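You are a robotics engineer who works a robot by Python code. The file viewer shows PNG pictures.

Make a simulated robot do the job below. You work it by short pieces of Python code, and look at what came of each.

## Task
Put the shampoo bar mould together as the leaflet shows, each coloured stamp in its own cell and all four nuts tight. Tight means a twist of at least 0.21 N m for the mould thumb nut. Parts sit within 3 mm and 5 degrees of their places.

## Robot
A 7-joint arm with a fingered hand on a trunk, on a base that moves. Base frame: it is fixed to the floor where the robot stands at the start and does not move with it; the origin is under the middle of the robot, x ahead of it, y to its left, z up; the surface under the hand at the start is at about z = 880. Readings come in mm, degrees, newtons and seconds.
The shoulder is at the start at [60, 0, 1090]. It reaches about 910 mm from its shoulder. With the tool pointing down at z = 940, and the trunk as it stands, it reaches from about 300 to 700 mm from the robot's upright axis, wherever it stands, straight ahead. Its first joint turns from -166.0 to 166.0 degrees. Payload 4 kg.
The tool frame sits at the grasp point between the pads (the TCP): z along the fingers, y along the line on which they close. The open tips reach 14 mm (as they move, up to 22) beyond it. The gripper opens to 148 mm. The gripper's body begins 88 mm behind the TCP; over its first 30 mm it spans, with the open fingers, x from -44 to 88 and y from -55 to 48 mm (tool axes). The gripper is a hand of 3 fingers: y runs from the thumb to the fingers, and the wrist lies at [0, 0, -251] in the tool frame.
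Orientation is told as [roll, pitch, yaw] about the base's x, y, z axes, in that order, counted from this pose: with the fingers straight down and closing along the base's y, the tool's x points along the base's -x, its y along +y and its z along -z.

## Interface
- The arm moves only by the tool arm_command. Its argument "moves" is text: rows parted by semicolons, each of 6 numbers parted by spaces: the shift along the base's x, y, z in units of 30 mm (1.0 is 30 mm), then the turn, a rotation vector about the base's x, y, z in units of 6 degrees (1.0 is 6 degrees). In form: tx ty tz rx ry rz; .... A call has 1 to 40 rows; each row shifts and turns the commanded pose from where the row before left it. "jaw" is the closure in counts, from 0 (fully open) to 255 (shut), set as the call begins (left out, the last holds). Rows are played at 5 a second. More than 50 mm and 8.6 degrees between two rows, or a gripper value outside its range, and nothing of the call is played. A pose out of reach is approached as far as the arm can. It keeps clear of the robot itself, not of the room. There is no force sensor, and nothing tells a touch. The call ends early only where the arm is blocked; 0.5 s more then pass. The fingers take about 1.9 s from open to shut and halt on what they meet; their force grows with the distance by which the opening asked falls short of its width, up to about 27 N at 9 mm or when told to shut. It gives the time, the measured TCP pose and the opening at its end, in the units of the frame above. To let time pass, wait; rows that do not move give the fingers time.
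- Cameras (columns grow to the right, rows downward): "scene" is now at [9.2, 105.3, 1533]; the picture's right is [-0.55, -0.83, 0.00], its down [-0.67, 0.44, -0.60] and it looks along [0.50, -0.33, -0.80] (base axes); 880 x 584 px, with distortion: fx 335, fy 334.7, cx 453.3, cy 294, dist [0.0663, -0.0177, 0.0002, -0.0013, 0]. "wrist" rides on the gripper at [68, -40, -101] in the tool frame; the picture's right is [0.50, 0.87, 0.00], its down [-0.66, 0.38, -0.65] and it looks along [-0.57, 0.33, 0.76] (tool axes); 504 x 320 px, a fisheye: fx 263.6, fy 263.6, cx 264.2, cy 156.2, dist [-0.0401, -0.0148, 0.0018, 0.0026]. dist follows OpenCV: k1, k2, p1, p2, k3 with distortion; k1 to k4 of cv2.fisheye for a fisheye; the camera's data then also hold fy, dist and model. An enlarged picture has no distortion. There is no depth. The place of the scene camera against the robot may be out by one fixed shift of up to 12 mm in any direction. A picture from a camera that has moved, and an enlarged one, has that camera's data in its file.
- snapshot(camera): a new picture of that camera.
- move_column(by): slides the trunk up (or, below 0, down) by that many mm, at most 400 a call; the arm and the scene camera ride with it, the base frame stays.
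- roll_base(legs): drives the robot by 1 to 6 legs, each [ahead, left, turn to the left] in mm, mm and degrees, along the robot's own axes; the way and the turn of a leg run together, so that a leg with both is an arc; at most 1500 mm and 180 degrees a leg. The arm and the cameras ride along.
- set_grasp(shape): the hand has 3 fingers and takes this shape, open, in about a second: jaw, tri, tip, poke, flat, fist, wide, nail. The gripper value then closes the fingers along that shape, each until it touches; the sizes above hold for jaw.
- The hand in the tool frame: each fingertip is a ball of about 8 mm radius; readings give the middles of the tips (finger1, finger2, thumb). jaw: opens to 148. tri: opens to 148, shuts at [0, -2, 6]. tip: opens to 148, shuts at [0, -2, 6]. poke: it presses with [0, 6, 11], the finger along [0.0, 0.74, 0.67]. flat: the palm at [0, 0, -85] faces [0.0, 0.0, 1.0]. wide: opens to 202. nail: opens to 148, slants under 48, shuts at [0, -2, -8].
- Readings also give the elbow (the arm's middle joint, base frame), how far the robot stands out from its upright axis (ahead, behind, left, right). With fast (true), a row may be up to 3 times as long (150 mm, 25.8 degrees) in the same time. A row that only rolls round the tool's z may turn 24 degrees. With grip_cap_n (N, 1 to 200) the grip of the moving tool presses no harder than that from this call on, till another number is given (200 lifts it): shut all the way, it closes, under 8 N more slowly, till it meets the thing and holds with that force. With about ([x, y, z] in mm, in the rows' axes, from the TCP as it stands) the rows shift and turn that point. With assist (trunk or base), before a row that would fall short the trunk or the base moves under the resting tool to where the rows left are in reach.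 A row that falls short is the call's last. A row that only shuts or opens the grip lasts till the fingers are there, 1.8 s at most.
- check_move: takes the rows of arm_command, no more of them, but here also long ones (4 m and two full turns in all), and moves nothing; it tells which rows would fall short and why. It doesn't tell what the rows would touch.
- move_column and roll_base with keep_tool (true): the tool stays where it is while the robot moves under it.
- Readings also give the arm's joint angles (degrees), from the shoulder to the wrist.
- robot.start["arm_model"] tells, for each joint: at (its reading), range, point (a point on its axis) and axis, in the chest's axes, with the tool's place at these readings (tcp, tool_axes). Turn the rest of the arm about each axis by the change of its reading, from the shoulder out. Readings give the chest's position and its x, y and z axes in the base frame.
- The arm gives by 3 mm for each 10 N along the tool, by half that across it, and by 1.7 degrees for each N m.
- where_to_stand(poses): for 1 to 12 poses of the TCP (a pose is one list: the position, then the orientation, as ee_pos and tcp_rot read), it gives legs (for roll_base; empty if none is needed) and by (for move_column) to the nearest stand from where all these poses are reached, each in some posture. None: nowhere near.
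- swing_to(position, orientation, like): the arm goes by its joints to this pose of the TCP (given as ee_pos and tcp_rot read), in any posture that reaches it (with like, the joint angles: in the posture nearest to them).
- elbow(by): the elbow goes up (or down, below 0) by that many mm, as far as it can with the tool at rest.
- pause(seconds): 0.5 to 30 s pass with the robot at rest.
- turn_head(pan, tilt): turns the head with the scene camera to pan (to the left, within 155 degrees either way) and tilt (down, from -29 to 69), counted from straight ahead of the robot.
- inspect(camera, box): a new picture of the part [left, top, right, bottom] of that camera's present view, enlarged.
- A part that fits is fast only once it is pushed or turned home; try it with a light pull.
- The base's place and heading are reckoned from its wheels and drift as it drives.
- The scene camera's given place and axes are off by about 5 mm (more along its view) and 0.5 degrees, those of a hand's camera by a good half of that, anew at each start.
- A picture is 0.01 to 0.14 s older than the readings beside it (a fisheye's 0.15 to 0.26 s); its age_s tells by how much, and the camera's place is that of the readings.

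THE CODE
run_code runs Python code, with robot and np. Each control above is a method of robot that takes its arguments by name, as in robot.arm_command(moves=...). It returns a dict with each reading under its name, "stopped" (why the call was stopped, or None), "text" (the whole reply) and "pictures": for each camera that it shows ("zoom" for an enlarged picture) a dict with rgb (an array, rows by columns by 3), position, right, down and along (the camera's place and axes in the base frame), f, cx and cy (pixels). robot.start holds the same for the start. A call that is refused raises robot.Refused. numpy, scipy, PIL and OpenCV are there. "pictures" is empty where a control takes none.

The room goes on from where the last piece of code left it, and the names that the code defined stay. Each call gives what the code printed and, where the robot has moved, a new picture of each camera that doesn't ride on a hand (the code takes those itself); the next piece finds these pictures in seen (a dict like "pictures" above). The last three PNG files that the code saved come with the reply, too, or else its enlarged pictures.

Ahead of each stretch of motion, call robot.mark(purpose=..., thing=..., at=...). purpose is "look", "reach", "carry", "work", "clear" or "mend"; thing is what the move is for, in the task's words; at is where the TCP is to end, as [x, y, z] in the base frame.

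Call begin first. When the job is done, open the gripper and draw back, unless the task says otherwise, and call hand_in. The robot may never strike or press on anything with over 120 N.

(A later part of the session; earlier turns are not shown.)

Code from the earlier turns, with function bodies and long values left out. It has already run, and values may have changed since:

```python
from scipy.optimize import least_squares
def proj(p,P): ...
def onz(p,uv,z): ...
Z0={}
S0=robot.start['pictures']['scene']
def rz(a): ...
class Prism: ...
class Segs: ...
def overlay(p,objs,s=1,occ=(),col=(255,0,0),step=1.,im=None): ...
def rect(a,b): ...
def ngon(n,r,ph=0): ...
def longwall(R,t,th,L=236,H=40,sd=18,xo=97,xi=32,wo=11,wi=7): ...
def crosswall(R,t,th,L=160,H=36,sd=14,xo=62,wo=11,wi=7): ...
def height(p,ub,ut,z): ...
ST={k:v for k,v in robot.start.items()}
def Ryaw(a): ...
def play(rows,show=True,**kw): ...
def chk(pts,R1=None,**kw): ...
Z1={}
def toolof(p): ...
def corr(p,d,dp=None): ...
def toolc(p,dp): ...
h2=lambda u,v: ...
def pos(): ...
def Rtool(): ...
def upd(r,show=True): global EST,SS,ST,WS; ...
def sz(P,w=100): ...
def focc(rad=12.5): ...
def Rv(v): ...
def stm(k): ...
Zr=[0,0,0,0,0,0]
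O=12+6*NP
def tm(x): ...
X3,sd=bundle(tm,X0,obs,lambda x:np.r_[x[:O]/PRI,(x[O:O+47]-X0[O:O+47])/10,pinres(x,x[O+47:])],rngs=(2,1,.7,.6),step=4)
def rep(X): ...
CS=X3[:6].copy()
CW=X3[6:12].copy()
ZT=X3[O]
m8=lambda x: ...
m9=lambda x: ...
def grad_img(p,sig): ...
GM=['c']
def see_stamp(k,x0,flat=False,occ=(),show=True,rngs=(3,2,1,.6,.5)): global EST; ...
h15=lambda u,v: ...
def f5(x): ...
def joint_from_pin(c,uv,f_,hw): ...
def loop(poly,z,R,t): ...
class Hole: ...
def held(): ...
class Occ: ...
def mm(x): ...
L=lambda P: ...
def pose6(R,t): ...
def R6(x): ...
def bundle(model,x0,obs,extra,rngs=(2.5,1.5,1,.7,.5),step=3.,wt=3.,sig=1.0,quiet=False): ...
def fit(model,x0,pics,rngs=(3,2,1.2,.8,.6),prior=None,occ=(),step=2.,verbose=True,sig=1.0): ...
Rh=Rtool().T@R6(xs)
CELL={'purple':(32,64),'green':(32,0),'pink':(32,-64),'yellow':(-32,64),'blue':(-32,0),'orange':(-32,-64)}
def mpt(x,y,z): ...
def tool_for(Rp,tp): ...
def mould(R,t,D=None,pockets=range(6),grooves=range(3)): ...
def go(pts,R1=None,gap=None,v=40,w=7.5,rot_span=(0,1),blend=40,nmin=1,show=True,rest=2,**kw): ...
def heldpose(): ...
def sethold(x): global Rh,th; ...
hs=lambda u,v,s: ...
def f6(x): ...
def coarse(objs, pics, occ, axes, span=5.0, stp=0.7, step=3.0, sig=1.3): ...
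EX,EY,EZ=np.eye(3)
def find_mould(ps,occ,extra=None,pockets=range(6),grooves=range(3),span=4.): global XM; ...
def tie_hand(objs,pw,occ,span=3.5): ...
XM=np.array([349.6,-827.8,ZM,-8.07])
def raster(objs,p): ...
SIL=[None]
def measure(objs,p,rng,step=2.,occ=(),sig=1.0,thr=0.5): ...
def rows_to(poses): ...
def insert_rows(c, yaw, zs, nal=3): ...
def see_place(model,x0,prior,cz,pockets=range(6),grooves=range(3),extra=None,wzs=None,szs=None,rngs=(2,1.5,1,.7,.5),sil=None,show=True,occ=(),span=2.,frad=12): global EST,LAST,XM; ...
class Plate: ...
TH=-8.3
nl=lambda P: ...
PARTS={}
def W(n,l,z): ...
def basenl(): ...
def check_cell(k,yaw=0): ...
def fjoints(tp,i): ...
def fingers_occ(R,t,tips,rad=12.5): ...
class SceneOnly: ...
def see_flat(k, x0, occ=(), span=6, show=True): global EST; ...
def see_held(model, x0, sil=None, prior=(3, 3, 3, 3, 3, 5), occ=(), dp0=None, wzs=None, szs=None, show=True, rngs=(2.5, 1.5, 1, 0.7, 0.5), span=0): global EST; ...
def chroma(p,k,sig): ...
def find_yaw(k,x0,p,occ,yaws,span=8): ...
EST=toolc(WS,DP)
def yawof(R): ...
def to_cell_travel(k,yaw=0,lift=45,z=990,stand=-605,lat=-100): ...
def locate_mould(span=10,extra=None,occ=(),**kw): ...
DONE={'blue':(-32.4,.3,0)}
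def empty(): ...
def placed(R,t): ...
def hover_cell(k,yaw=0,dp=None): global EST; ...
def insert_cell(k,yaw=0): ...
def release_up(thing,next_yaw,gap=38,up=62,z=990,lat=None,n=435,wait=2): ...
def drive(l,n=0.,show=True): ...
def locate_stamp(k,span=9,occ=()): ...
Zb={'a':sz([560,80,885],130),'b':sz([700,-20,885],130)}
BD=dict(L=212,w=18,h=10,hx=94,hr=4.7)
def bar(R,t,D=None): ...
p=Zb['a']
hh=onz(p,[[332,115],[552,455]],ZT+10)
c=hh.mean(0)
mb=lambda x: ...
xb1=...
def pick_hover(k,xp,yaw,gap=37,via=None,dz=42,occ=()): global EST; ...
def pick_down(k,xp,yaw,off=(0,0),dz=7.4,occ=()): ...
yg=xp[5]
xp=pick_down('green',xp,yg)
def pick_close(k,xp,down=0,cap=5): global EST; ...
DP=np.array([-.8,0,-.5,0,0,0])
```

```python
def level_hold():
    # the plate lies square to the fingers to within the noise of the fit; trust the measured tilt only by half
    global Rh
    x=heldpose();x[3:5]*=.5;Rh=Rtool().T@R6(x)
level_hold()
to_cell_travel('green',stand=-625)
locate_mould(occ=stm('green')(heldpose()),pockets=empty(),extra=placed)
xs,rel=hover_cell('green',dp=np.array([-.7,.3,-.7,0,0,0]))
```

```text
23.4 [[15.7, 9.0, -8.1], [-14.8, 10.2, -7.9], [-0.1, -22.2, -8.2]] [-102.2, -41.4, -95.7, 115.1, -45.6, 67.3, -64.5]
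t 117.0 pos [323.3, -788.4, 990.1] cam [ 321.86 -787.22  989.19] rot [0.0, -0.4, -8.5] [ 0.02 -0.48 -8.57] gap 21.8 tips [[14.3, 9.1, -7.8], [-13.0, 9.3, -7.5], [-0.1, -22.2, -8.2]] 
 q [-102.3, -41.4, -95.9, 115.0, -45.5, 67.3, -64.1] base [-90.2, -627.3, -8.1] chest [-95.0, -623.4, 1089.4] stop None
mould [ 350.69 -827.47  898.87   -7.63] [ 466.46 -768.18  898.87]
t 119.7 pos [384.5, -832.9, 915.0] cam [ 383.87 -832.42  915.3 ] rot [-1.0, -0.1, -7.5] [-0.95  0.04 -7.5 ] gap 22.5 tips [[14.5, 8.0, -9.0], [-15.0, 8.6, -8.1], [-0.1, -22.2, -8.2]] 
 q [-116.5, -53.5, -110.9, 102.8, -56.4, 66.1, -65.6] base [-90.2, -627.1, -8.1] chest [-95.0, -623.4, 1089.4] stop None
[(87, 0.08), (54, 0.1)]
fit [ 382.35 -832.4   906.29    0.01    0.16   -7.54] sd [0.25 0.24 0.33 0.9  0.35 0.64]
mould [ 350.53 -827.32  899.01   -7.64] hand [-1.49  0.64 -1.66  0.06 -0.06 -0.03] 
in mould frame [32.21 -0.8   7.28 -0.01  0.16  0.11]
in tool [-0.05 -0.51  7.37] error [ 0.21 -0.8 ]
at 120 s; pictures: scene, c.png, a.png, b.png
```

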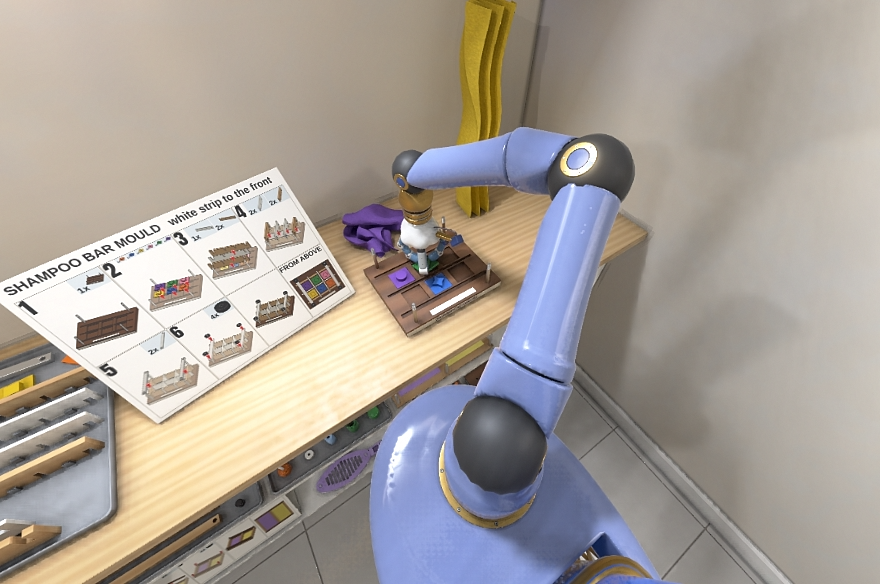

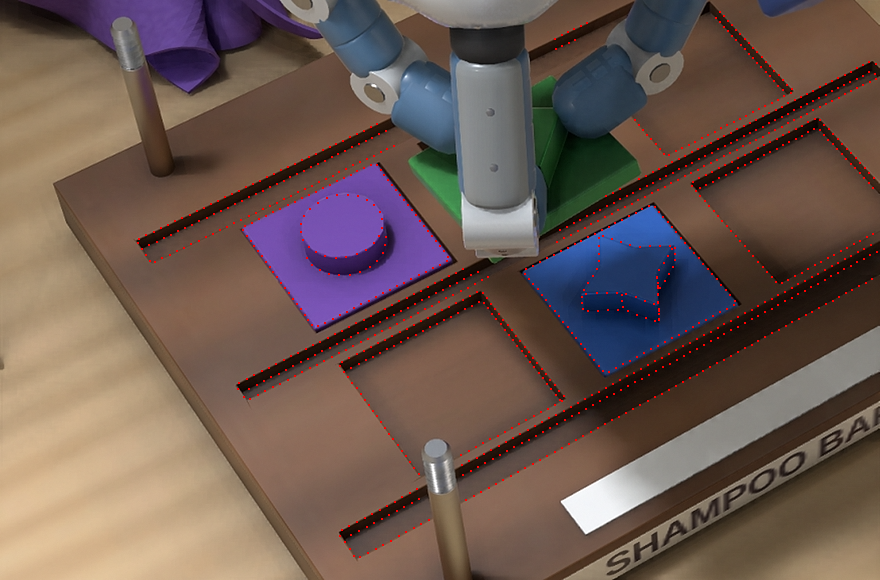

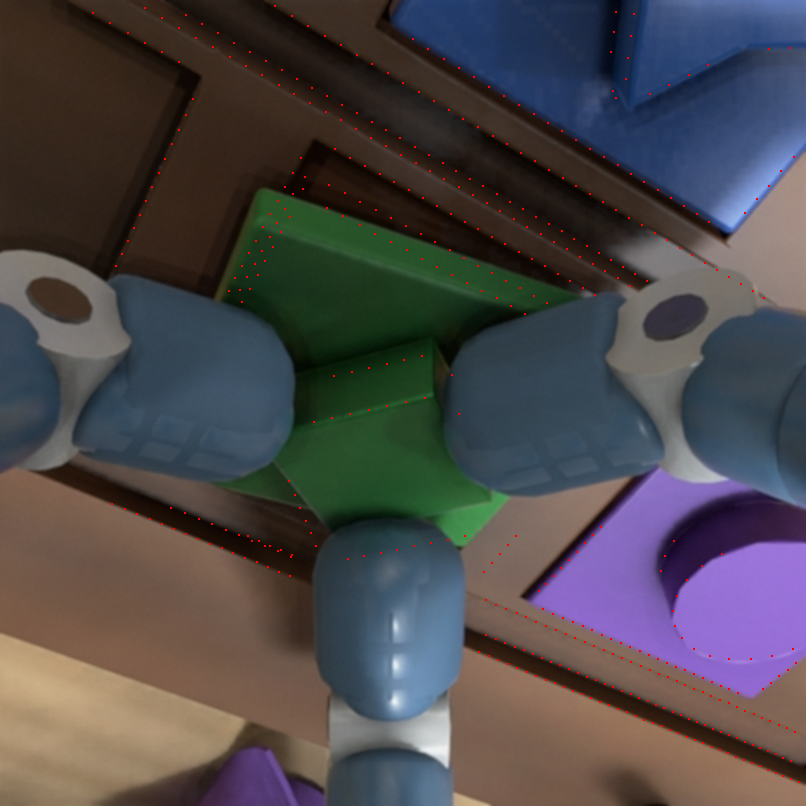

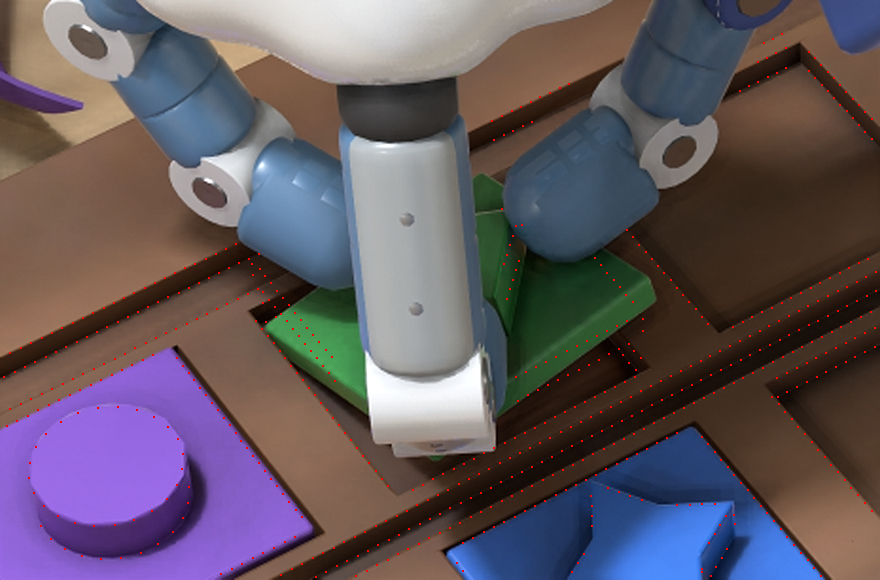

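```python
pw,ps,fixed,O_=LAST;a=24.1;b=15.5
def pnp(obs,x0):
    f=lambda x:np.concatenate([(proj(p,x[:3]+R6(x)@np.array(X,float))[0]-uv)/p['f']*np.linalg.norm(x[:3]-p['position']) for p,X,uv in obs])
    s=least_squares(f,x0,loss='soft_l1',f_scale=.5);print('pnp',s.x,s.fun);return s.x
x=pnp([(pw[0],[-a,-a,0],hs(262,188,1.6)),(pw[0],[-a,-a,6],hs(257,218,1.6)),(pw[0],[a,a,6],hs(462,547,1.6)),(pw[0],[-b,0,14.7],hs(433,396,1.6)),(pw[0],[-b,0,6],hs(433,339,1.6)),(pw[0],[0,b,14.7],hs(494,491,1.6)),
 (ps[0],[a,a,6],(265,325)),(ps[0],[a,-a,6],(484,175)),(ps[0],[-a,-a,6],(649,278)),(ps[0],[-a,-a,0],(656,299))],xs)
xs,rel=see_place(stm('green'),x,[2,2,2,3,3,3],mpt(32,0,12),pockets=empty(),extra=placed,sil='green');sethold(xs)
print(((pos()+np.array(ST['fingertips'])@Rtool().T-xs[:3])@R6(xs)).round(1))
print(rz(-XM[3])@(xs[:3]+np.c_[rect(48,48),np.zeros(4)]@R6(xs).T-XM[:3]).T)
```

```text
pnp [ 379.53 -833.67  902.87   -4.37   15.05   -0.4 ] [ 0.2  -0.66  0.17  0.35  0.35 -0.19 -0.12 -0.11 -0.12 -0.07 -0.55  0.99  0.21  0.17 -0.31 -0.4  -0.15 -0.35  0.24  0.62]
[(135, 0.15), (109, 0.08)]
fit [ 379.98 -833.96  902.91   -3.54   14.39    0.13] sd [0.11 0.06 0.15 0.27 0.19 0.17]
mould [ 350.55 -827.28  899.08   -7.62] hand [-1.48  0.68 -1.59  0.07 -0.05 -0.01] 
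in mould frame [30.06 -2.71  3.83 -5.42 13.79  7.75]
[[-15.5  11.1  17.1]
 [ 13.1   7.6  23.3]
 [ -5.1 -20.8  17.4]]
[[ 10.41  56.53  49.7    3.59]
 [-29.38 -23.47  23.95  18.04]
 [ 11.25  -0.68  -3.58   8.35]]
at 120 s; pictures: a.png, b.png
```

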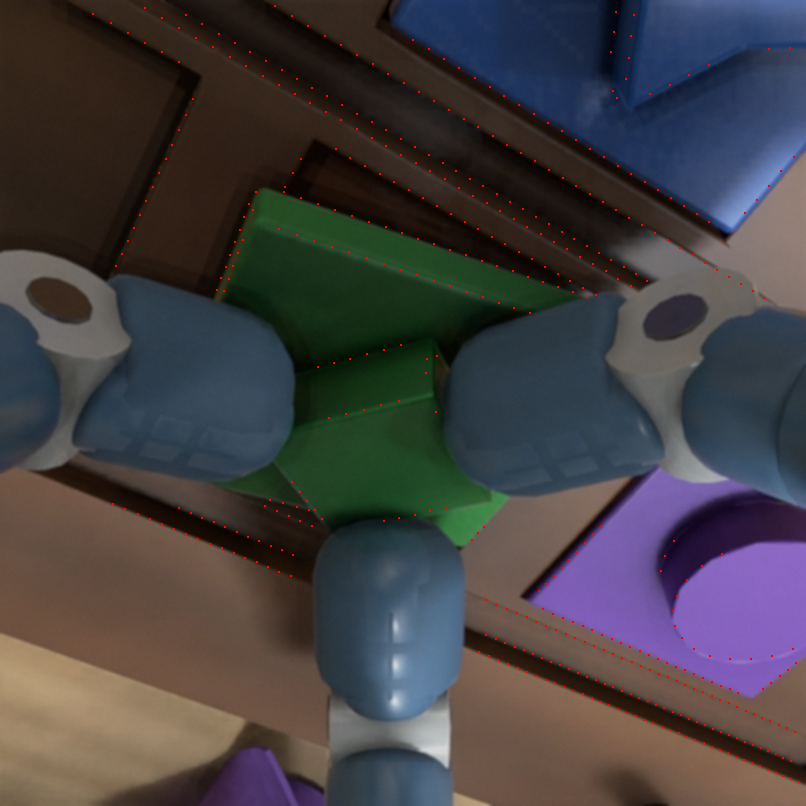

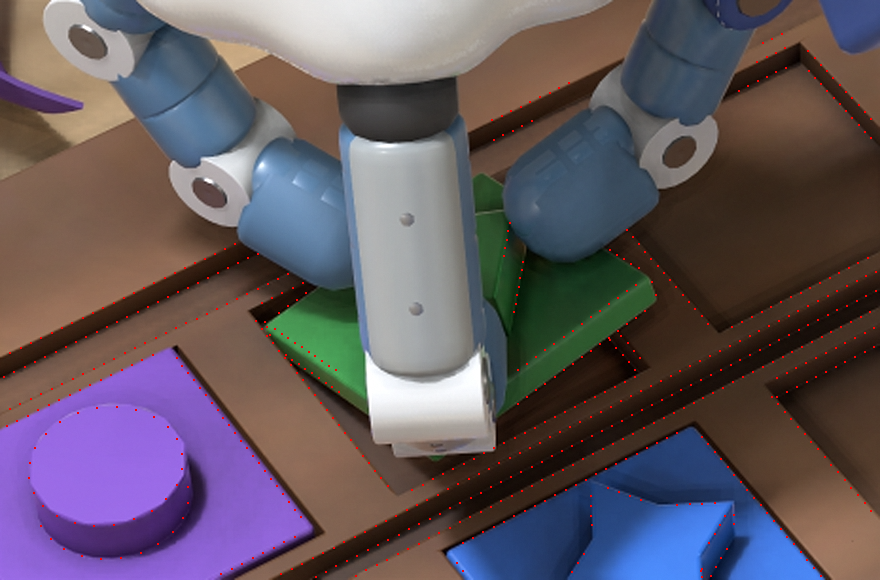

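```python
robot.mark(purpose='mend',thing='green stamp',at=list(map(float,tool_for(rz(XM[3]),mpt(32,0,-5))[1])))
play(insert_rows(CELL['green'],0,[5,5,4.5,4,3.3,2.5],nal=6)+[Zr,Zr])
xs,rel=see_place(stm('green'),heldpose(),[2,2,2,3,3,3],mpt(32,0,8),pockets=empty(),extra=placed,sil='green',rngs=(3,2,1.5,1,.7,.5));sethold(xs)
print(rz(-XM[3])@(xs[:3]+np.c_[rect(48,48),np.zeros(4)]@R6(xs).T-XM[:3]).T)
```

```text
t 121.5 pos [385.1, -830.4, 913.5] cam [ 384.03 -829.57  913.2 ] rot [4.9, -13.6, -16.1] [  4.86 -13.59 -16.11] gap 22.5 tips [[14.5, 8.0, -9.0], [-15.0, 8.6, -8.1], [-0.1, -22.2, -8.2]] 
 q [-105.8, -50.3, -108.1, 115.2, -61.6, 46.9, -54.4] base [-90.2, -627.1, -8.1] chest [-95.0, -623.3, 1089.4] stop None
[(140, 0.14), (108, 0.11)]
fit [ 382.9  -830.77  900.41   -0.13   -0.8    -6.83] sd [0.14 0.06 0.12 0.31 0.2  0.15]
mould [ 350.5  -827.23  899.14   -7.63] hand [-1.08  0.18 -1.88  0.21 -0.21 -0.23] 
in mould frame [32.58  0.8   1.26 -0.02 -0.81  0.8 ]
[[  8.92  56.91  56.24   8.25]
 [-23.53 -22.86  25.13  24.47]
 [  0.94   1.61   1.59   0.91]]
at 122 s; pictures: scene, a.png, b.png
```

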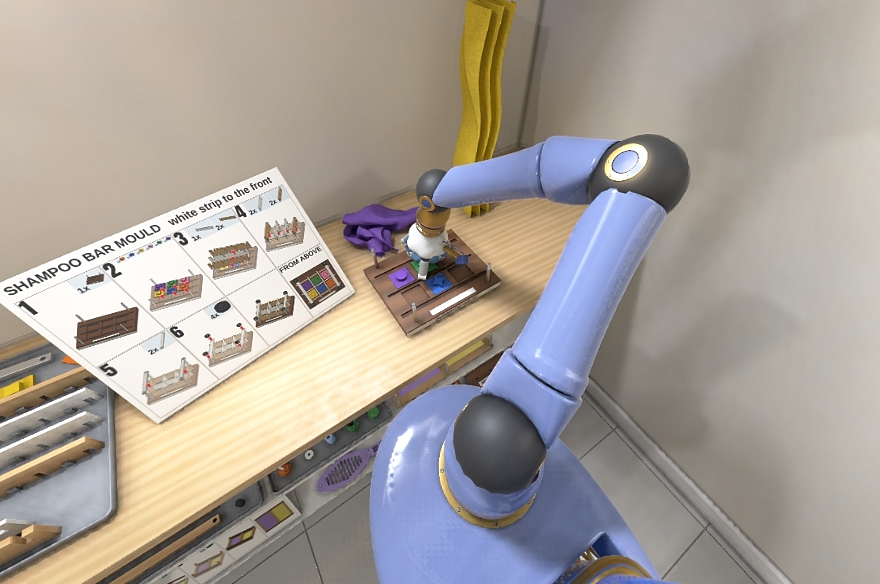

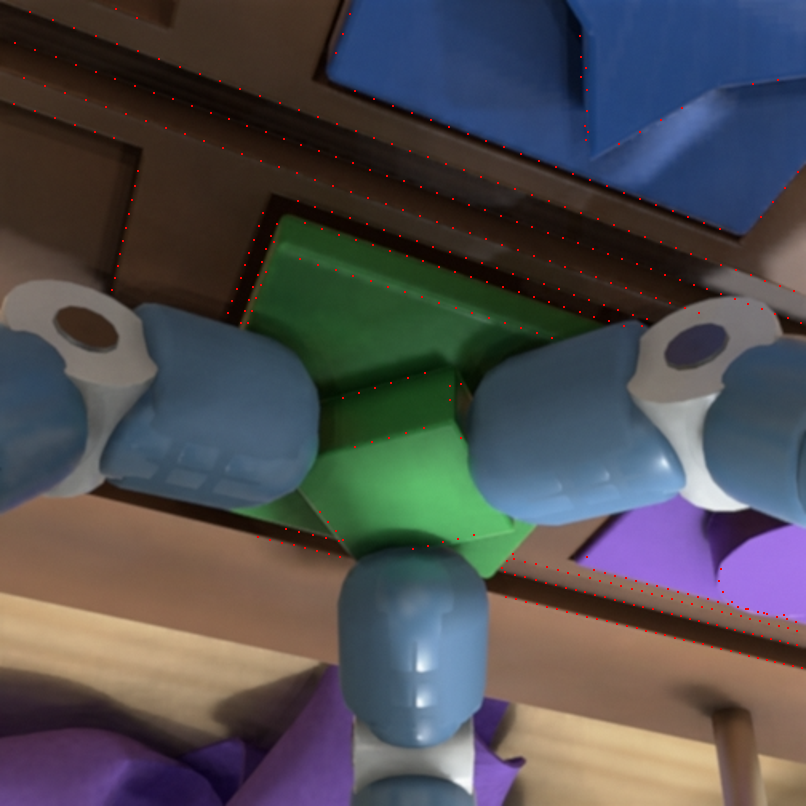

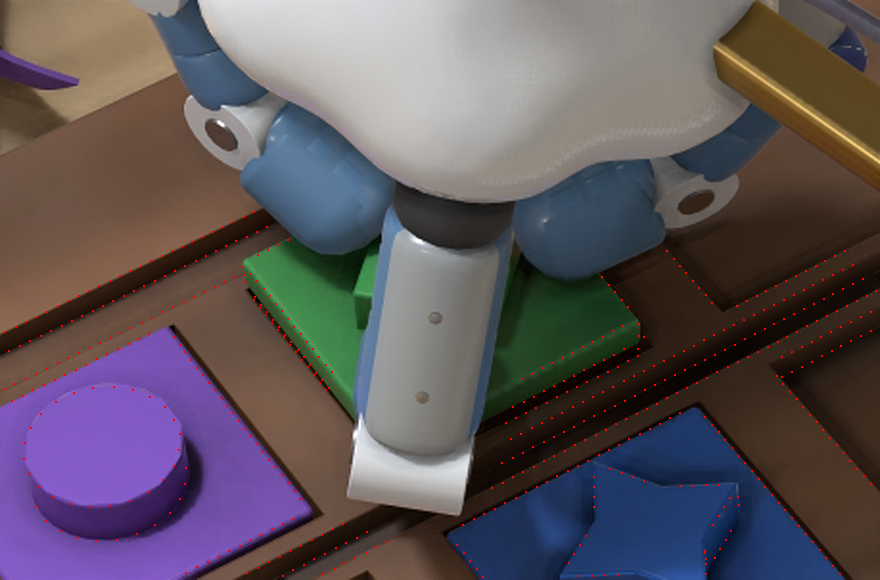

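```python
robot.mark(purpose='carry',thing='green stamp',at=list(map(float,tool_for(rz(XM[3]),mpt(32,0,-5))[1])))
play(insert_rows(CELL['green'],0,[1.3,1.0,-.5,-2.3,-3.8,-4.7],nal=2)+[Zr,Zr])
xs,rel=see_place(stm('green'),heldpose(),[2,2,2,2,2,3],mpt(32,0,4),pockets=empty(),extra=placed,sil='green',rngs=(3,2,1.5,1,.7,.5));sethold(xs)
```

```text
t 123.2 pos [384.7, -831.3, 907.0] cam [ 382.96 -830.66  907.01] rot [4.6, -12.6, -16.9] [  4.62 -12.62 -16.91] gap 21.9 tips [[14.8, 9.4, -8.5], [-15.0, 8.6, -8.1], [0.3, -21.9, -9.1]] 
 q [-106.7, -50.7, -109.1, 114.6, -61.6, 47.4, -53.7] base [-90.2, -627.1, -8.1] chest [-95.0, -623.4, 1089.4] stop None
[(91, 0.08), (60, 0.13)]
fit [ 381.46 -831.44  895.14   -1.36    0.03   -7.72] sd [0.19 0.08 0.17 0.38 0.25 0.25]
mould [ 350.35 -827.27  899.17   -7.63] hand [-0.89  0.33 -0.7  -0.01 -0.21  0.08] 
in mould frame [31.38 -0.01 -4.03 -1.36 -0.15 -0.1 ]
at 123 s; pictures: scene, a.png, b.png
```

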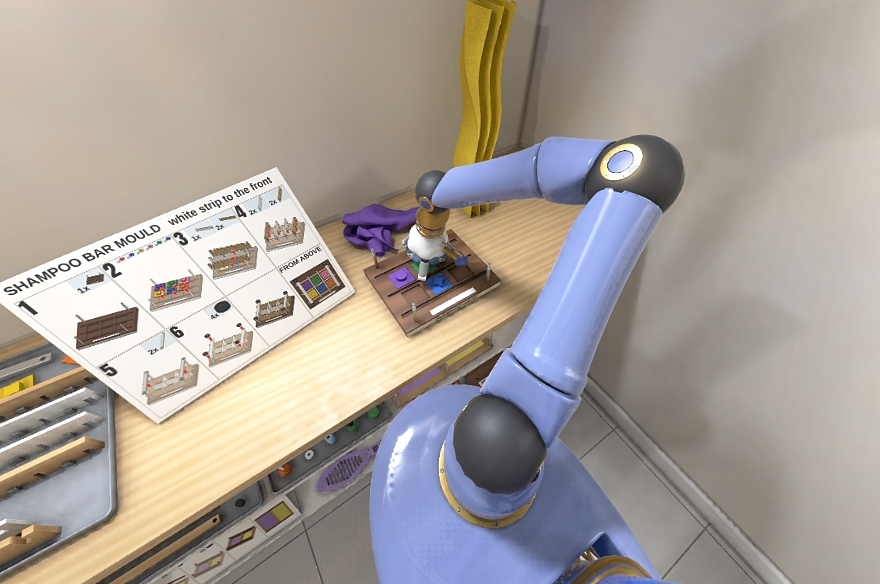

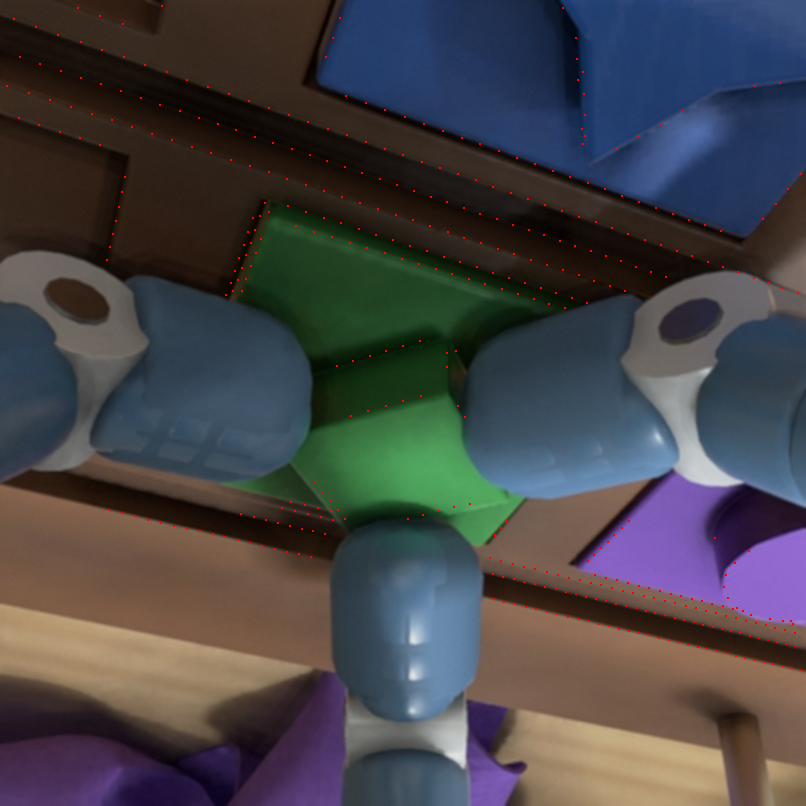

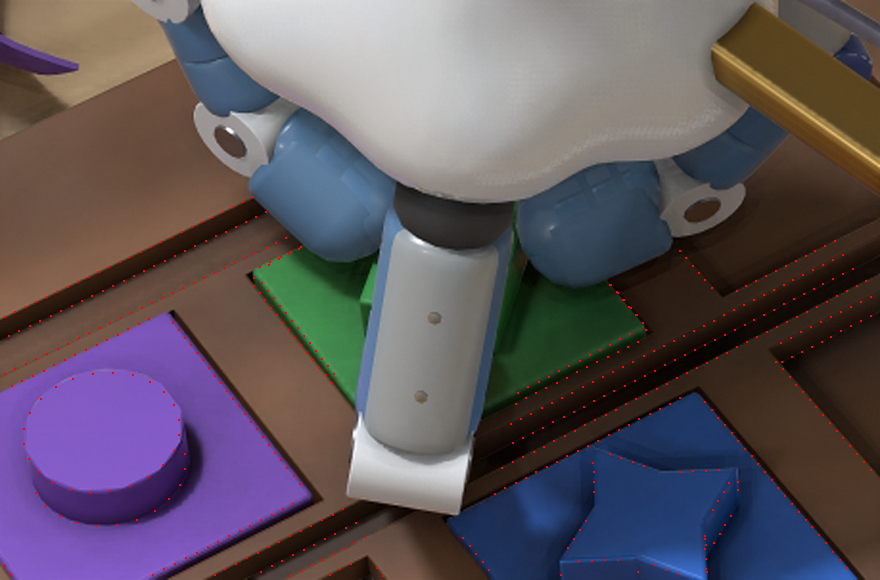

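```python
s0=corr(S0,CS)
print('left wall foot',nl(onz(s0,[[250,412],[142,457],[10,512]],0)))
p=corr(Z0['t1'],CS);pk=PARTS['pink'][:3]
ND=dict(r=15,h=12,hr=4.2)
def nut(R,t,D=None,ph=0):
    D=D or ND;t=np.array(t,float)
    return [Prism(ngon(12,D['r'],ph),0,D['h'],R,t,vert=False),Segs(loop(ngon(12,D['hr']),D['h'],R,t))]
GM[0]='h';NUTS={}
for k,key,uv in (('A','t1',(274,201)),('B','t1',(750,56)),('C','t2',(175,371)),('D','t2',(205,467))):
    q=corr(Z0[key],CS);c=onz(q,[uv],ZT+12)[0];mn=lambda x:nut(rz(x[2]),[x[0],x[1],ZT],dict(r=x[3],h=x[4],hr=x[5]))
    NUTS[k]=fit(mn,[c[0],c[1],0,15,12,4.2],[q],(2.5,1.5,1,.6),[5,5,15,2,3,1],tm(X3),1.)
print('nut A from pink',nl(np.r_[NUTS['A'][:2],ZT]-pk))
for z in (888,892,896): print(z,'rim',nl(onz(p,[[146,70],[158,200],[178,400],[250,28],[200,40]],z)-pk)[:,:2].round(0).tolist())
print('rests',nl(onz(p,[[350,68],[360,122],[370,172],[381,232]],888)-pk)[:,:2].round(0).tolist())
for z in (888,892,896): print(z,nl(onz(corr(Z1['w1'],CW,X3[18:24]),[h2(100,113),h2(842,100)],z))[:,:2].round(1).tolist(),nl(onz(corr(Z0['bl'],CS),[[800,150],[850,572]],z))[:,:2].round(1).tolist())
release_up('green stamp',-20,up=70)
locate_mould(span=1.5,pockets=[2,3,5])
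x=check_cell('green');DONE['green']=(x[0],x[1],x[3])
```

```text
left wall foot [[ 806.48  712.11    0.  ]
 [ 806.02 1108.15    0.  ]
 [ 803.79 1524.03    0.  ]]
[(145, 0.22)]
fit [686.88 187.85   5.63  14.86   9.86   4.35] sd [0.18 0.06 1.38 0.06 0.18 0.09]
[(137, 0.12)]
fit [653.24   8.32  -6.92  14.81  13.42   4.34] sd [0.19 0.07 1.33 0.06 0.2  0.09]
[(150, 0.08)]
fit [555.33  12.92   4.07  14.93   9.54   4.39] sd [0.12 0.05 1.01 0.05 0.16 0.09]
[(142, 0.09)]
fit [496.79  24.29   4.59  14.94   9.71   4.46] sd [0.12 0.06 1.06 0.05 0.17 0.09]
nut A from pink [-49.58  -7.41   0.  ]
888 rim [[47.0, 30.0], [-26.0, 33.0], [-126.0, 37.0], [53.0, -10.0], [55.0, 9.0]]
892 rim [[42.0, 29.0], [-30.0, 32.0], [-130.0, 36.0], [48.0, -11.0], [50.0, 8.0]]
896 rim [[37.0, 28.0], [-34.0, 31.0], [-133.0, 34.0], [44.0, -12.0], [45.0, 6.0]]
rests [[13.0, -44.0], [-18.0, -43.0], [-46.0, -42.0], [-78.0, -41.0]]
888 [[429.0, -114.5], [333.9, -80.2]] [[411.5, -116.2], [335.3, -87.4]]
892 [[428.4, -114.8], [335.0, -81.2]] [[408.9, -114.8], [333.1, -86.3]]
896 [[427.8, -115.2], [336.0, -82.1]] [[406.2, -113.5], [331.0, -85.1]]
t 126.6 pos [320.7, -820.2, 989.5] cam [ 320.69 -819.97  990.35] rot [0.1, -0.3, -20.1] [  0.18  -0.28 -20.16] gap 36.7 tips [[22.2, 13.1, -8.4], [-23.2, 13.4, -8.2], [-0.2, -26.3, -8.6]] 
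 q [-100.6, -42.0, -98.2, 112.2, -45.5, 68.1, -57.9] base [-90.2, -627.1, -8.1] chest [-95.2, -623.4, 1089.4] stop None
mould [ 350.58 -827.33  898.97   -7.62] [ 466.34 -768.06  898.97]
[(119, 0.02)]
fit [32.46  0.05 -5.   -0.01] sd [0.25 0.13 0.3  0.25]
at 127 s; pictures: scene, c.png, a.png
```

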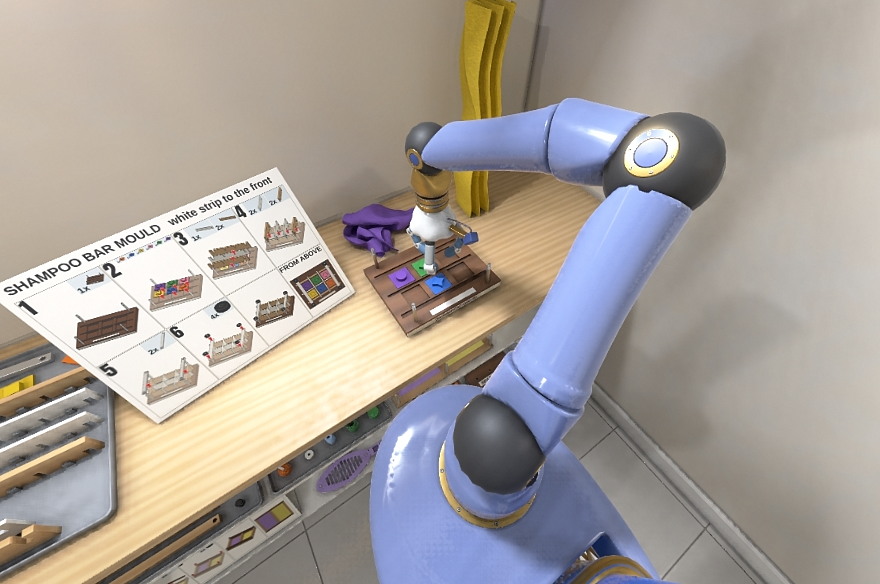

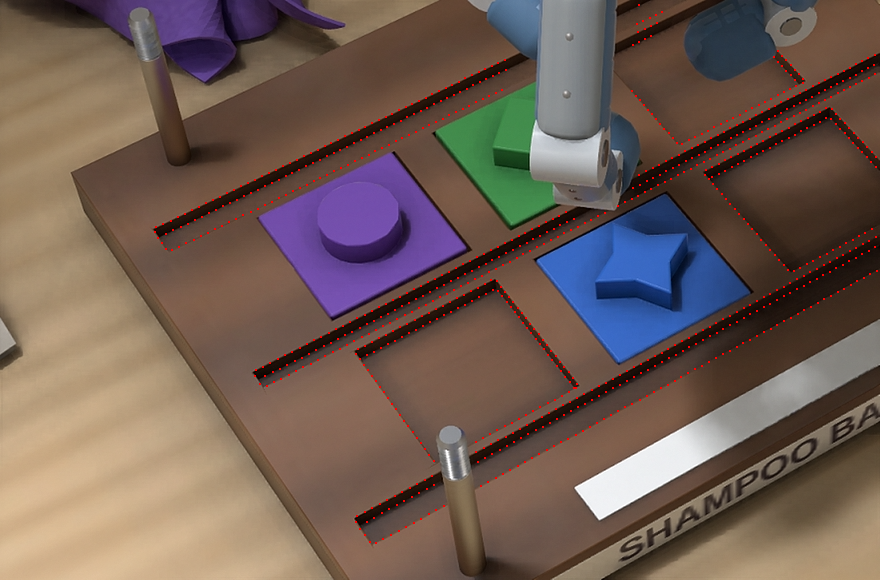

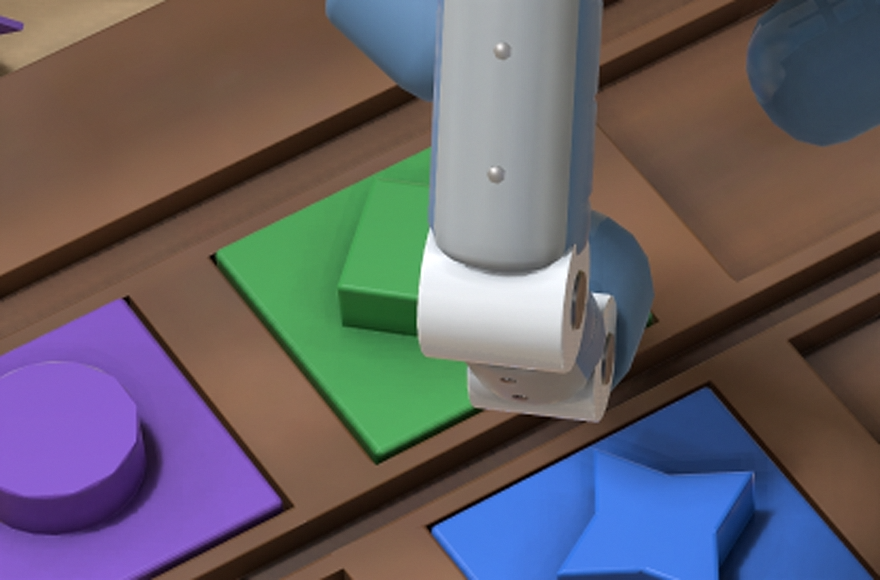

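```python
robot.mark(purpose='reach',thing='pink stamp',at=list(map(float,PARTS['pink'][:3]+[0,0,6])))
drive(295,n=5)
xp=locate_stamp('pink');yk=xp[5]-15
print(chk([[xp[0],xp[1],968],xp[:3]+[0,0,5]],Ryaw(yk)))
```

```text
t 132.6 pos [459.7, 104.9, 989.8] cam [459.29 105.67 990.34] rot [0.1, -0.2, -20.2] [  0.06  -0.25 -20.22] gap 36.7 tips [[22.2, 13.1, -8.4], [-23.2, 13.4, -8.2], [-0.2, -26.3, -8.6]] 
 q [-100.6, -42.1, -98.3, 112.1, -45.6, 68.1, -58.0] base [45.2, 302.8, -8.4] chest [46.1, 304.7, 1089.2] stop None
[(142, 0.11)]
fit [726.98 191.9  882.36   0.     0.    -9.12] sd [0.14 0.11 0.01 0.   0.   0.47]
shift [-10.03   3.88  -0.     0.     0.    -1.07]
every row is in reach
fingertips at the last pose, as now bent (base frame): [[712.0, 212.0, 895.0], [754.0, 194.0, 895.0], [717.0, 167.0, 895.0]]
at 133 s; pictures: scene, a.png
```

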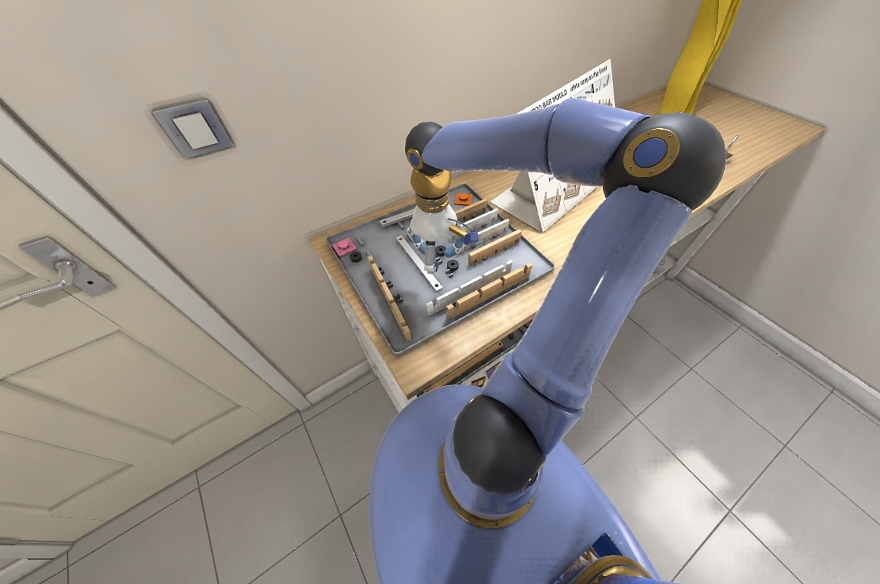

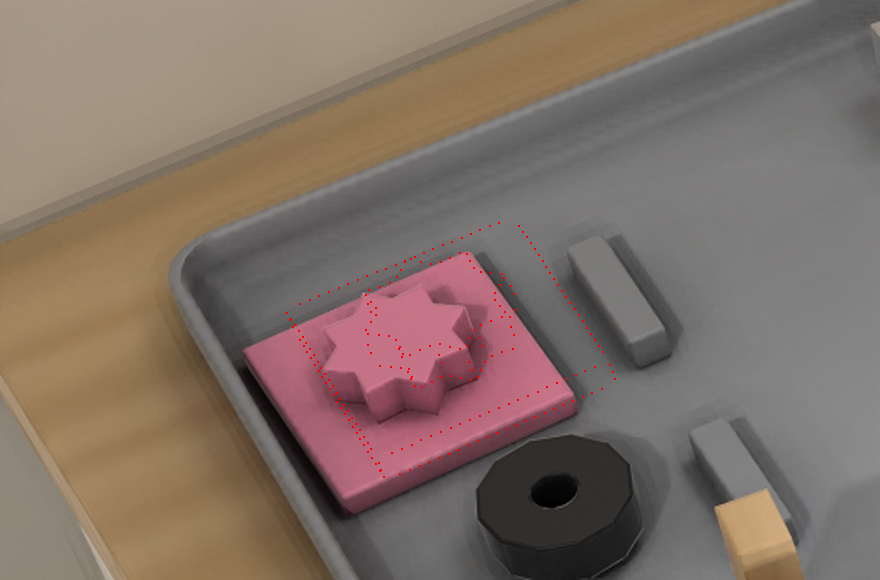

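```python
GM[0]='h';SIL[0]=None
pb=corr(Z0['base'],CS);x0=np.array([344.3,-823.8,899.3,-8.1]);Mr=lambda x:mould(rz(x[3]),x[:3])
x0[:3]+=coarse(Mr(x0),[pb],[],[EX,EY],8,.5);XREF=fit(Mr,x0,[pb],(1.5,1,.6),[5,5,.01,1])
LW={'front':np.r_[X3[O+9:O+11],ZT,0,0,X3[O+11]],'white':np.r_[X3[O+12:O+14],ZT,0,0,X3[O+14]],'left':np.r_[X3[O+15:O+17],ZT,0,0,X3[O+17]]}
CWL={i:np.r_[X3[O+27+3*i:O+29+3*i],ZT,0,0,X3[O+29+3*i]] for i in range(4)}
LDIM=(236,44.8,23,98,32,11.1,7.1);CDIM=(160,39.5,17.3,66,11.1,7.1)
def lwall(th_): return lambda x:longwall(R6(x),x[:3],th_,*LDIM)
def cwall(th_): return lambda x:crosswall(R6(x),x[:3],th_,*CDIM)
LTH={'front':10.05,'white':6.1,'left':10.05};CTH={0:10.05,1:6.1,2:6.1,3:10.05}
ODO=np.zeros(3)   # start frame -> present wheel frame: turn about the origin, then shift
def odo(x,o=None):
    o=ODO if o is None else o;x=np.array(x,float);x[:3]=rz(o[2])@x[:3]+[o[0],o[1],0]
    if len(x)>3: x[-1]+=o[2]
    return x
def W(n,l,z): return odo(rz(TH)@np.array([n,l,z],float))
def nl(P): return (np.array(P,float)-[ODO[0],ODO[1],0])@rz(TH+ODO[2])
def odo_from(ref,now):
    global ODO
    a=now[-1]-ref[-1];ODO=np.r_[(np.array(now[:3])-rz(a)@np.array(ref[:3]))[:2],a]
ONTRAY=dict(lw=list(LW),cw=list(CWL),st=['pink','yellow','orange'],bar=True,nut=list('ACD'))
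BD=dict(L=211,w=17.8,h=9.6,hx=94,hr=4.9);ND=dict(r=14.9,h=9.7,hr=4.4)
BAR1=np.array([564.4,81.5,ZT,0,0,-10.1])
BAR1[[0,1,5]]=fit(lambda x:bar(rz(x[2]),[x[0],x[1],ZT]),BAR1[[0,1,5]],[corr(Z0['t1'],CS)],(3,2,1,.6),[5,5,2],tm(X3))
def trayobjs(o=None,skip=()):
    ob=[]
    for k in ONTRAY['lw']:
        if k not in skip: ob+=lwall(LTH[k])(odo(LW[k],o))
    for k in ONTRAY['cw']:
        if ('cw',k) not in skip: ob+=cwall(CTH[k])(odo(CWL[k],o))
    for k in ONTRAY['st']:
        if k not in skip: ob+=stm(k)(odo(PARTS[k],o))
    if ONTRAY['bar'] and 'bar' not in skip: x=odo(BAR1,o);ob+=bar(R6(x),x[:3])
    for k in ONTRAY['nut']:
        if k not in skip: x=odo(np.r_[NUTS[k][:2],ZT,NUTS[k][2]],o);ob+=nut(rz(x[3]),x[:3])
    return ob
def locate_tray(span=20,show=True):
    global ODO
    GM[0]='h';SIL[0]=None;ps=[sz(W(540,170,900),190),sz(W(540,-10,900),190)];O_=focc(15);c=W(540,100,0)
    d=coarse(trayobjs(),ps,O_,[EX,EY],span,.8,4);ODO=ODO+[d[0],d[1],0]
    def oo(y): return np.r_[(c+[y[0],y[1],0]-rz(y[2])@(c-[ODO[0],ODO[1],0]))[:2],ODO[2]+y[2]]
    y=fit(lambda y:trayobjs(oo(y)),np.zeros(3),ps,(3,2,1.2,.7),[5,5,1],O_,4,False);ODO=oo(y)
    print('drift',ODO,'robot at',nl([*ST['chest position'][:2],0])[:2],'heading',ST['robot x, y, heading'][2]-TH-ODO[2])
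    if show: overlay(ps[0],trayobjs(),1,O_,step=3).save('c.png')
def drive(l,n=0.,show=True):
    x,y,h=ST['robot x, y, heading'];e=TH+ODO[2]-h;legs=[];d=W(n,l,0)-[*ST['chest position'][:2],0]
    if abs(e)>1.5: legs.append([0,0,round(e,1)]);h+=e
    d=rz(-h)@d;legs.append([round(float(d[0]),1),round(float(d[1]),1),0]);r=robot.roll_base(legs=legs);upd(r,show);return r
_lm=locate_mould
def locate_mould(span=10,extra=None,occ=(),predict=False,**kw):
    global XM
    if predict: XM=odo(XREF)
    pm=[sz(mpt(0,55,0),125),sz(mpt(0,-55,0),125)];O_=focc(14)+list(occ);M=find_mould(pm,O_,extra,span=span,**kw);odo_from(XREF,XM)
    print('mould',XM,'drift',ODO,'robot at',nl([*ST['chest position'][:2],0])[:2]);overlay(pm[0],M(XM),1,O_,step=2.5).save('c.png')
def locate_stamp(k,span=4):
    x0=odo(PARTS[k]);ps=sz(x0[:3]+[0,0,8],65);O_=focc(13)+trayobjs(skip=[k]);GM[0]='c';SIL[0]=None
    x0[:3]+=coarse(stm(k)(x0),[ps],O_,[EX,EY],span,.6,1.5);SIL[0]=k;GM[0]='h'
    x=fit(stm(k),x0,[ps],(2,1.5,1,.6),[5,5,.01,.001,.001,5],O_,1.);SIL[0]=None;print('shift',x-odo(PARTS[k]));overlay(ps,stm(k)(x),1,O_,step=2).save('a.png');return x
odo_from(XREF,XM);print(XREF,ODO)
locate_tray();xp=locate_stamp('pink')
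```

```text
[(1799, 0.16)]
fit [ 345.56 -823.22  899.3    -8.16] sd [0.02 0.03 0.01 0.01]
[(318, 0.09)]
fit [564.71  80.73 -10.15] sd [0.09 0.03 0.02]
[ 345.56 -823.22  899.3    -8.16] [-2.76 -7.41  0.54]
drift [-9.86  3.07  0.9 ] robot at [ 16.62 306.32] heading -0.9963122223687102
[(456, 0.14)]
fit [724.33 202.46 882.36  -0.     0.    -6.97] sd [0.04 0.03 0.01 0.   0.   0.1 ]
shift [ 0.2  -0.14 -0.   -0.    0.    0.19]
at 133 s; pictures: c.png, a.png
```

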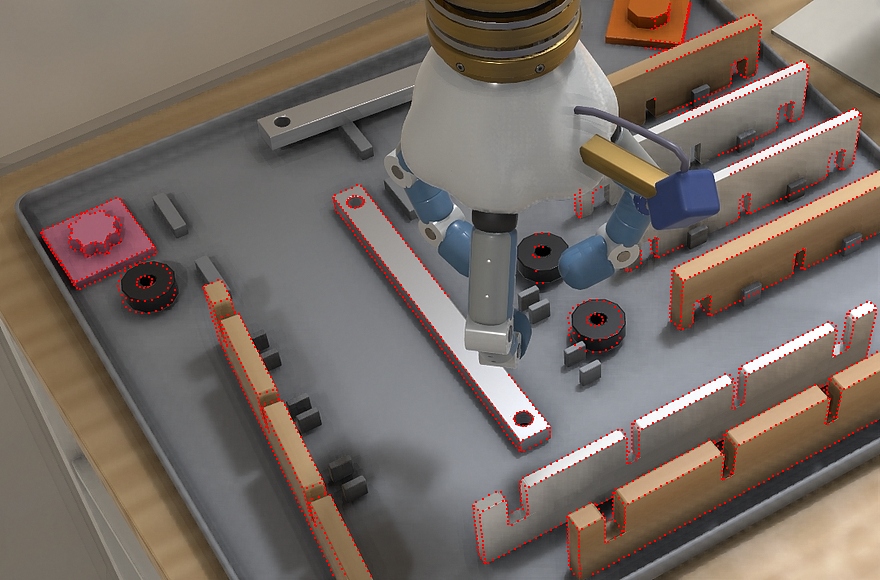

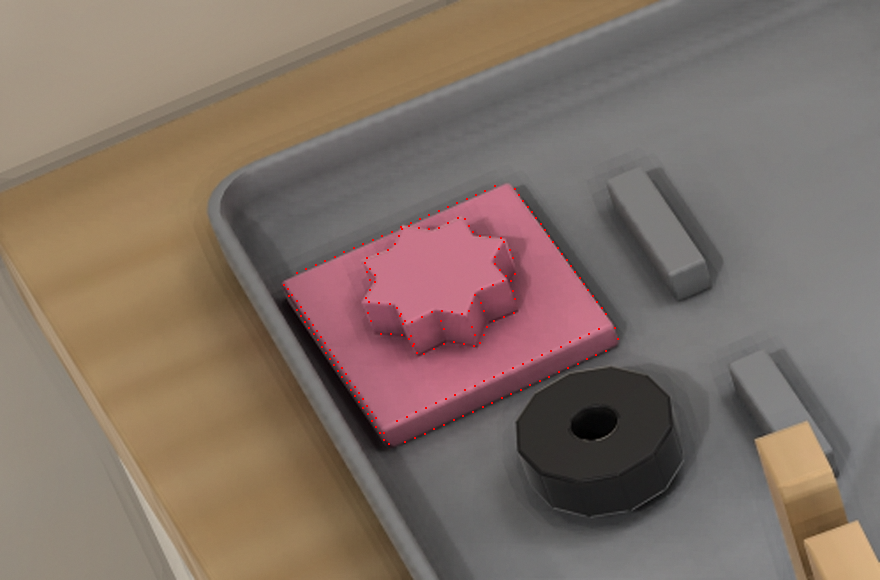

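```python
yk=xp[5]-15;oc_=trayobjs(skip=['pink'])
xp=pick_hover('pink',xp,yk,occ=oc_)
xp=pick_down('pink',xp,yk,dz=5.0,occ=oc_)
```

```text
t 135.9 pos [725.7, 202.8, 924.5] cam [725.59 202.12 924.12] rot [0.0, 0.0, -22.1] [ -0.08  -0.06 -22.15] gap 36.7 tips [[22.2, 13.1, -8.4], [-23.2, 13.4, -8.2], [-0.2, -26.3, -8.6]] 
 q [-159.4, -70.3, -118.3, 47.2, -56.5, 84.4, -56.4] base [45.2, 302.6, -8.4] chest [46.2, 304.3, 1089.2] stop None
[(382, 0.11)]
fit [724.13 202.54 882.36  -0.     0.    -7.05] sd [0.04 0.03 0.01 0.   0.   0.11]
[(378, 0.1)]
hand [-1.2  -0.01 -1.    0.03 -0.02  0.01] part - tool [ -0.26   0.43 -40.75]
t 137.7 pos [725.9, 201.5, 888.9] cam [724.52 201.83 888.62] rot [0.1, 0.1, -22.1] [  0.12   0.06 -22.07] gap 36.8 tips [[22.6, 12.9, -9.8], [-23.2, 13.4, -8.2], [-0.2, -26.3, -8.6]] 
 q [-158.6, -72.8, -118.9, 49.7, -57.8, 80.8, -55.2] base [45.2, 302.6, -8.4] chest [45.8, 304.3, 1089.2] stop None
[(244, 0.1)]
fit [724.14 202.75 882.36  -0.     0.    -7.17] sd [0.05 0.06 0.01 0.   0.   0.17]
[(312, 0.08)]
hand [-0.59  0.35 -0.03 -0.01 -0.05 -0.04] part - tool [ 0.21  0.57 -6.23]
at 138 s; pictures: scene, a.png, b.png
```

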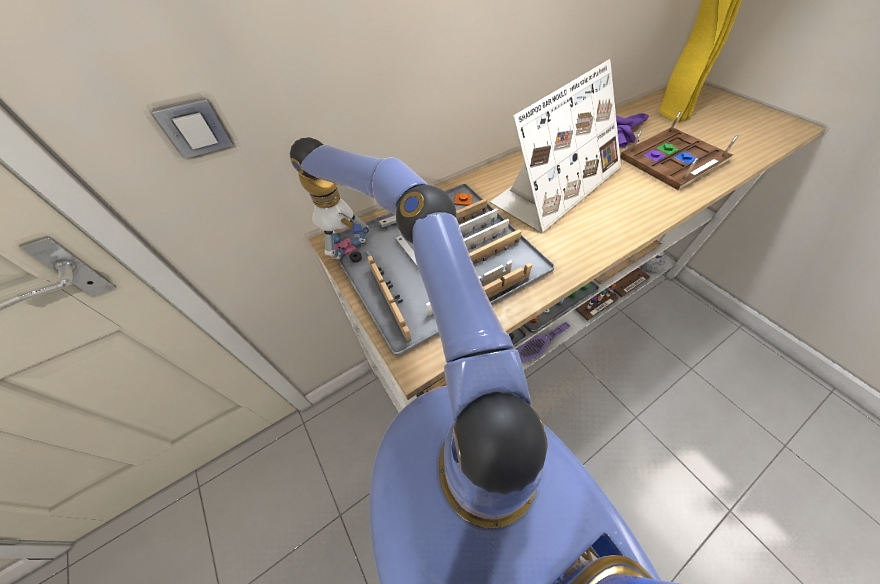

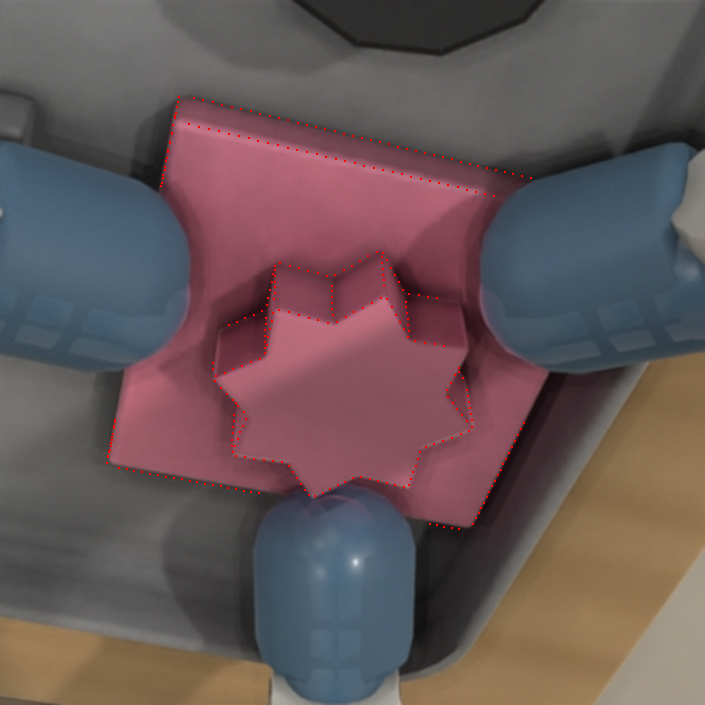

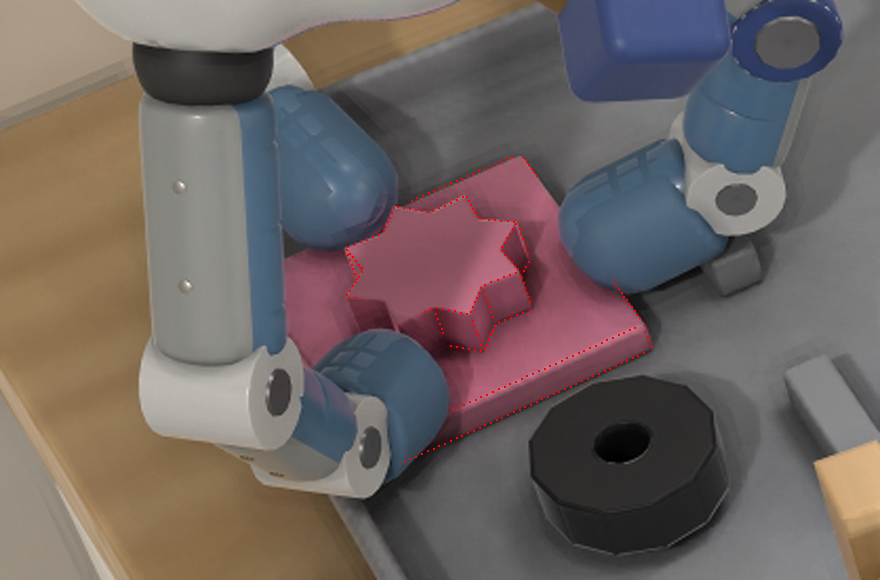

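```python
xs=pick_close('pink',xp,0,cap=4)
```

```text
t 139.0 pos [724.7, 202.6, 890.8] cam [723.1  204.35 889.2 ] rot [0.1, 0.1, -22.1] [  0.14   0.25 -22.03] gap 25.2 tips [[16.8, 9.6, -9.8], [-16.8, 11.0, -8.8], [-0.2, -19.9, -7.8]] 
 q [-158.6, -72.8, -118.9, 49.6, -57.7, 80.9, -55.2] base [45.1, 302.6, -8.4] chest [45.8, 304.4, 1089.2] stop None
[(200, 0.06), (172, 0.1)]
part [723.77 201.88 882.53   1.07   0.35  -7.79] hand [ 0.69 -1.8  -0.67 -0.01  0.   -0.03] in tool [-0.26 -0.65  5.99] tips in part [[-14.1, 14.4, 15.5], [18.8, 7.4, 14.8], [-4.9, -18.4, 14.0]]
t 140.4 pos [725.4, 202.6, 906.3] cam [725.17 202.56 906.33] rot [-0.2, 0.0, -22.1] [ -0.06   0.02 -22.12] gap 24.6 tips [[16.8, 9.6, -9.8], [-16.8, 11.0, -8.8], [-0.2, -19.9, -7.8]] 
 q [-158.7, -71.6, -118.4, 49.0, -57.4, 82.4, -55.4] base [45.2, 302.6, -8.4] chest [46.1, 304.3, 1089.2] stop None
[(174, 0.07), (173, 0.12)]
part [723.16 201.16 899.74   1.11   0.55  -8.23] hand [-2.26  0.3  -0.73 -0.02 -0.01  0.02] in tool [-0.88 -1.48  5.87] tips in part [[-14.7, 15.3, 15.2], [18.3, 8.6, 14.7], [-5.2, -17.5, 13.9]]
at 140 s; pictures: scene, a.png, b.png
```

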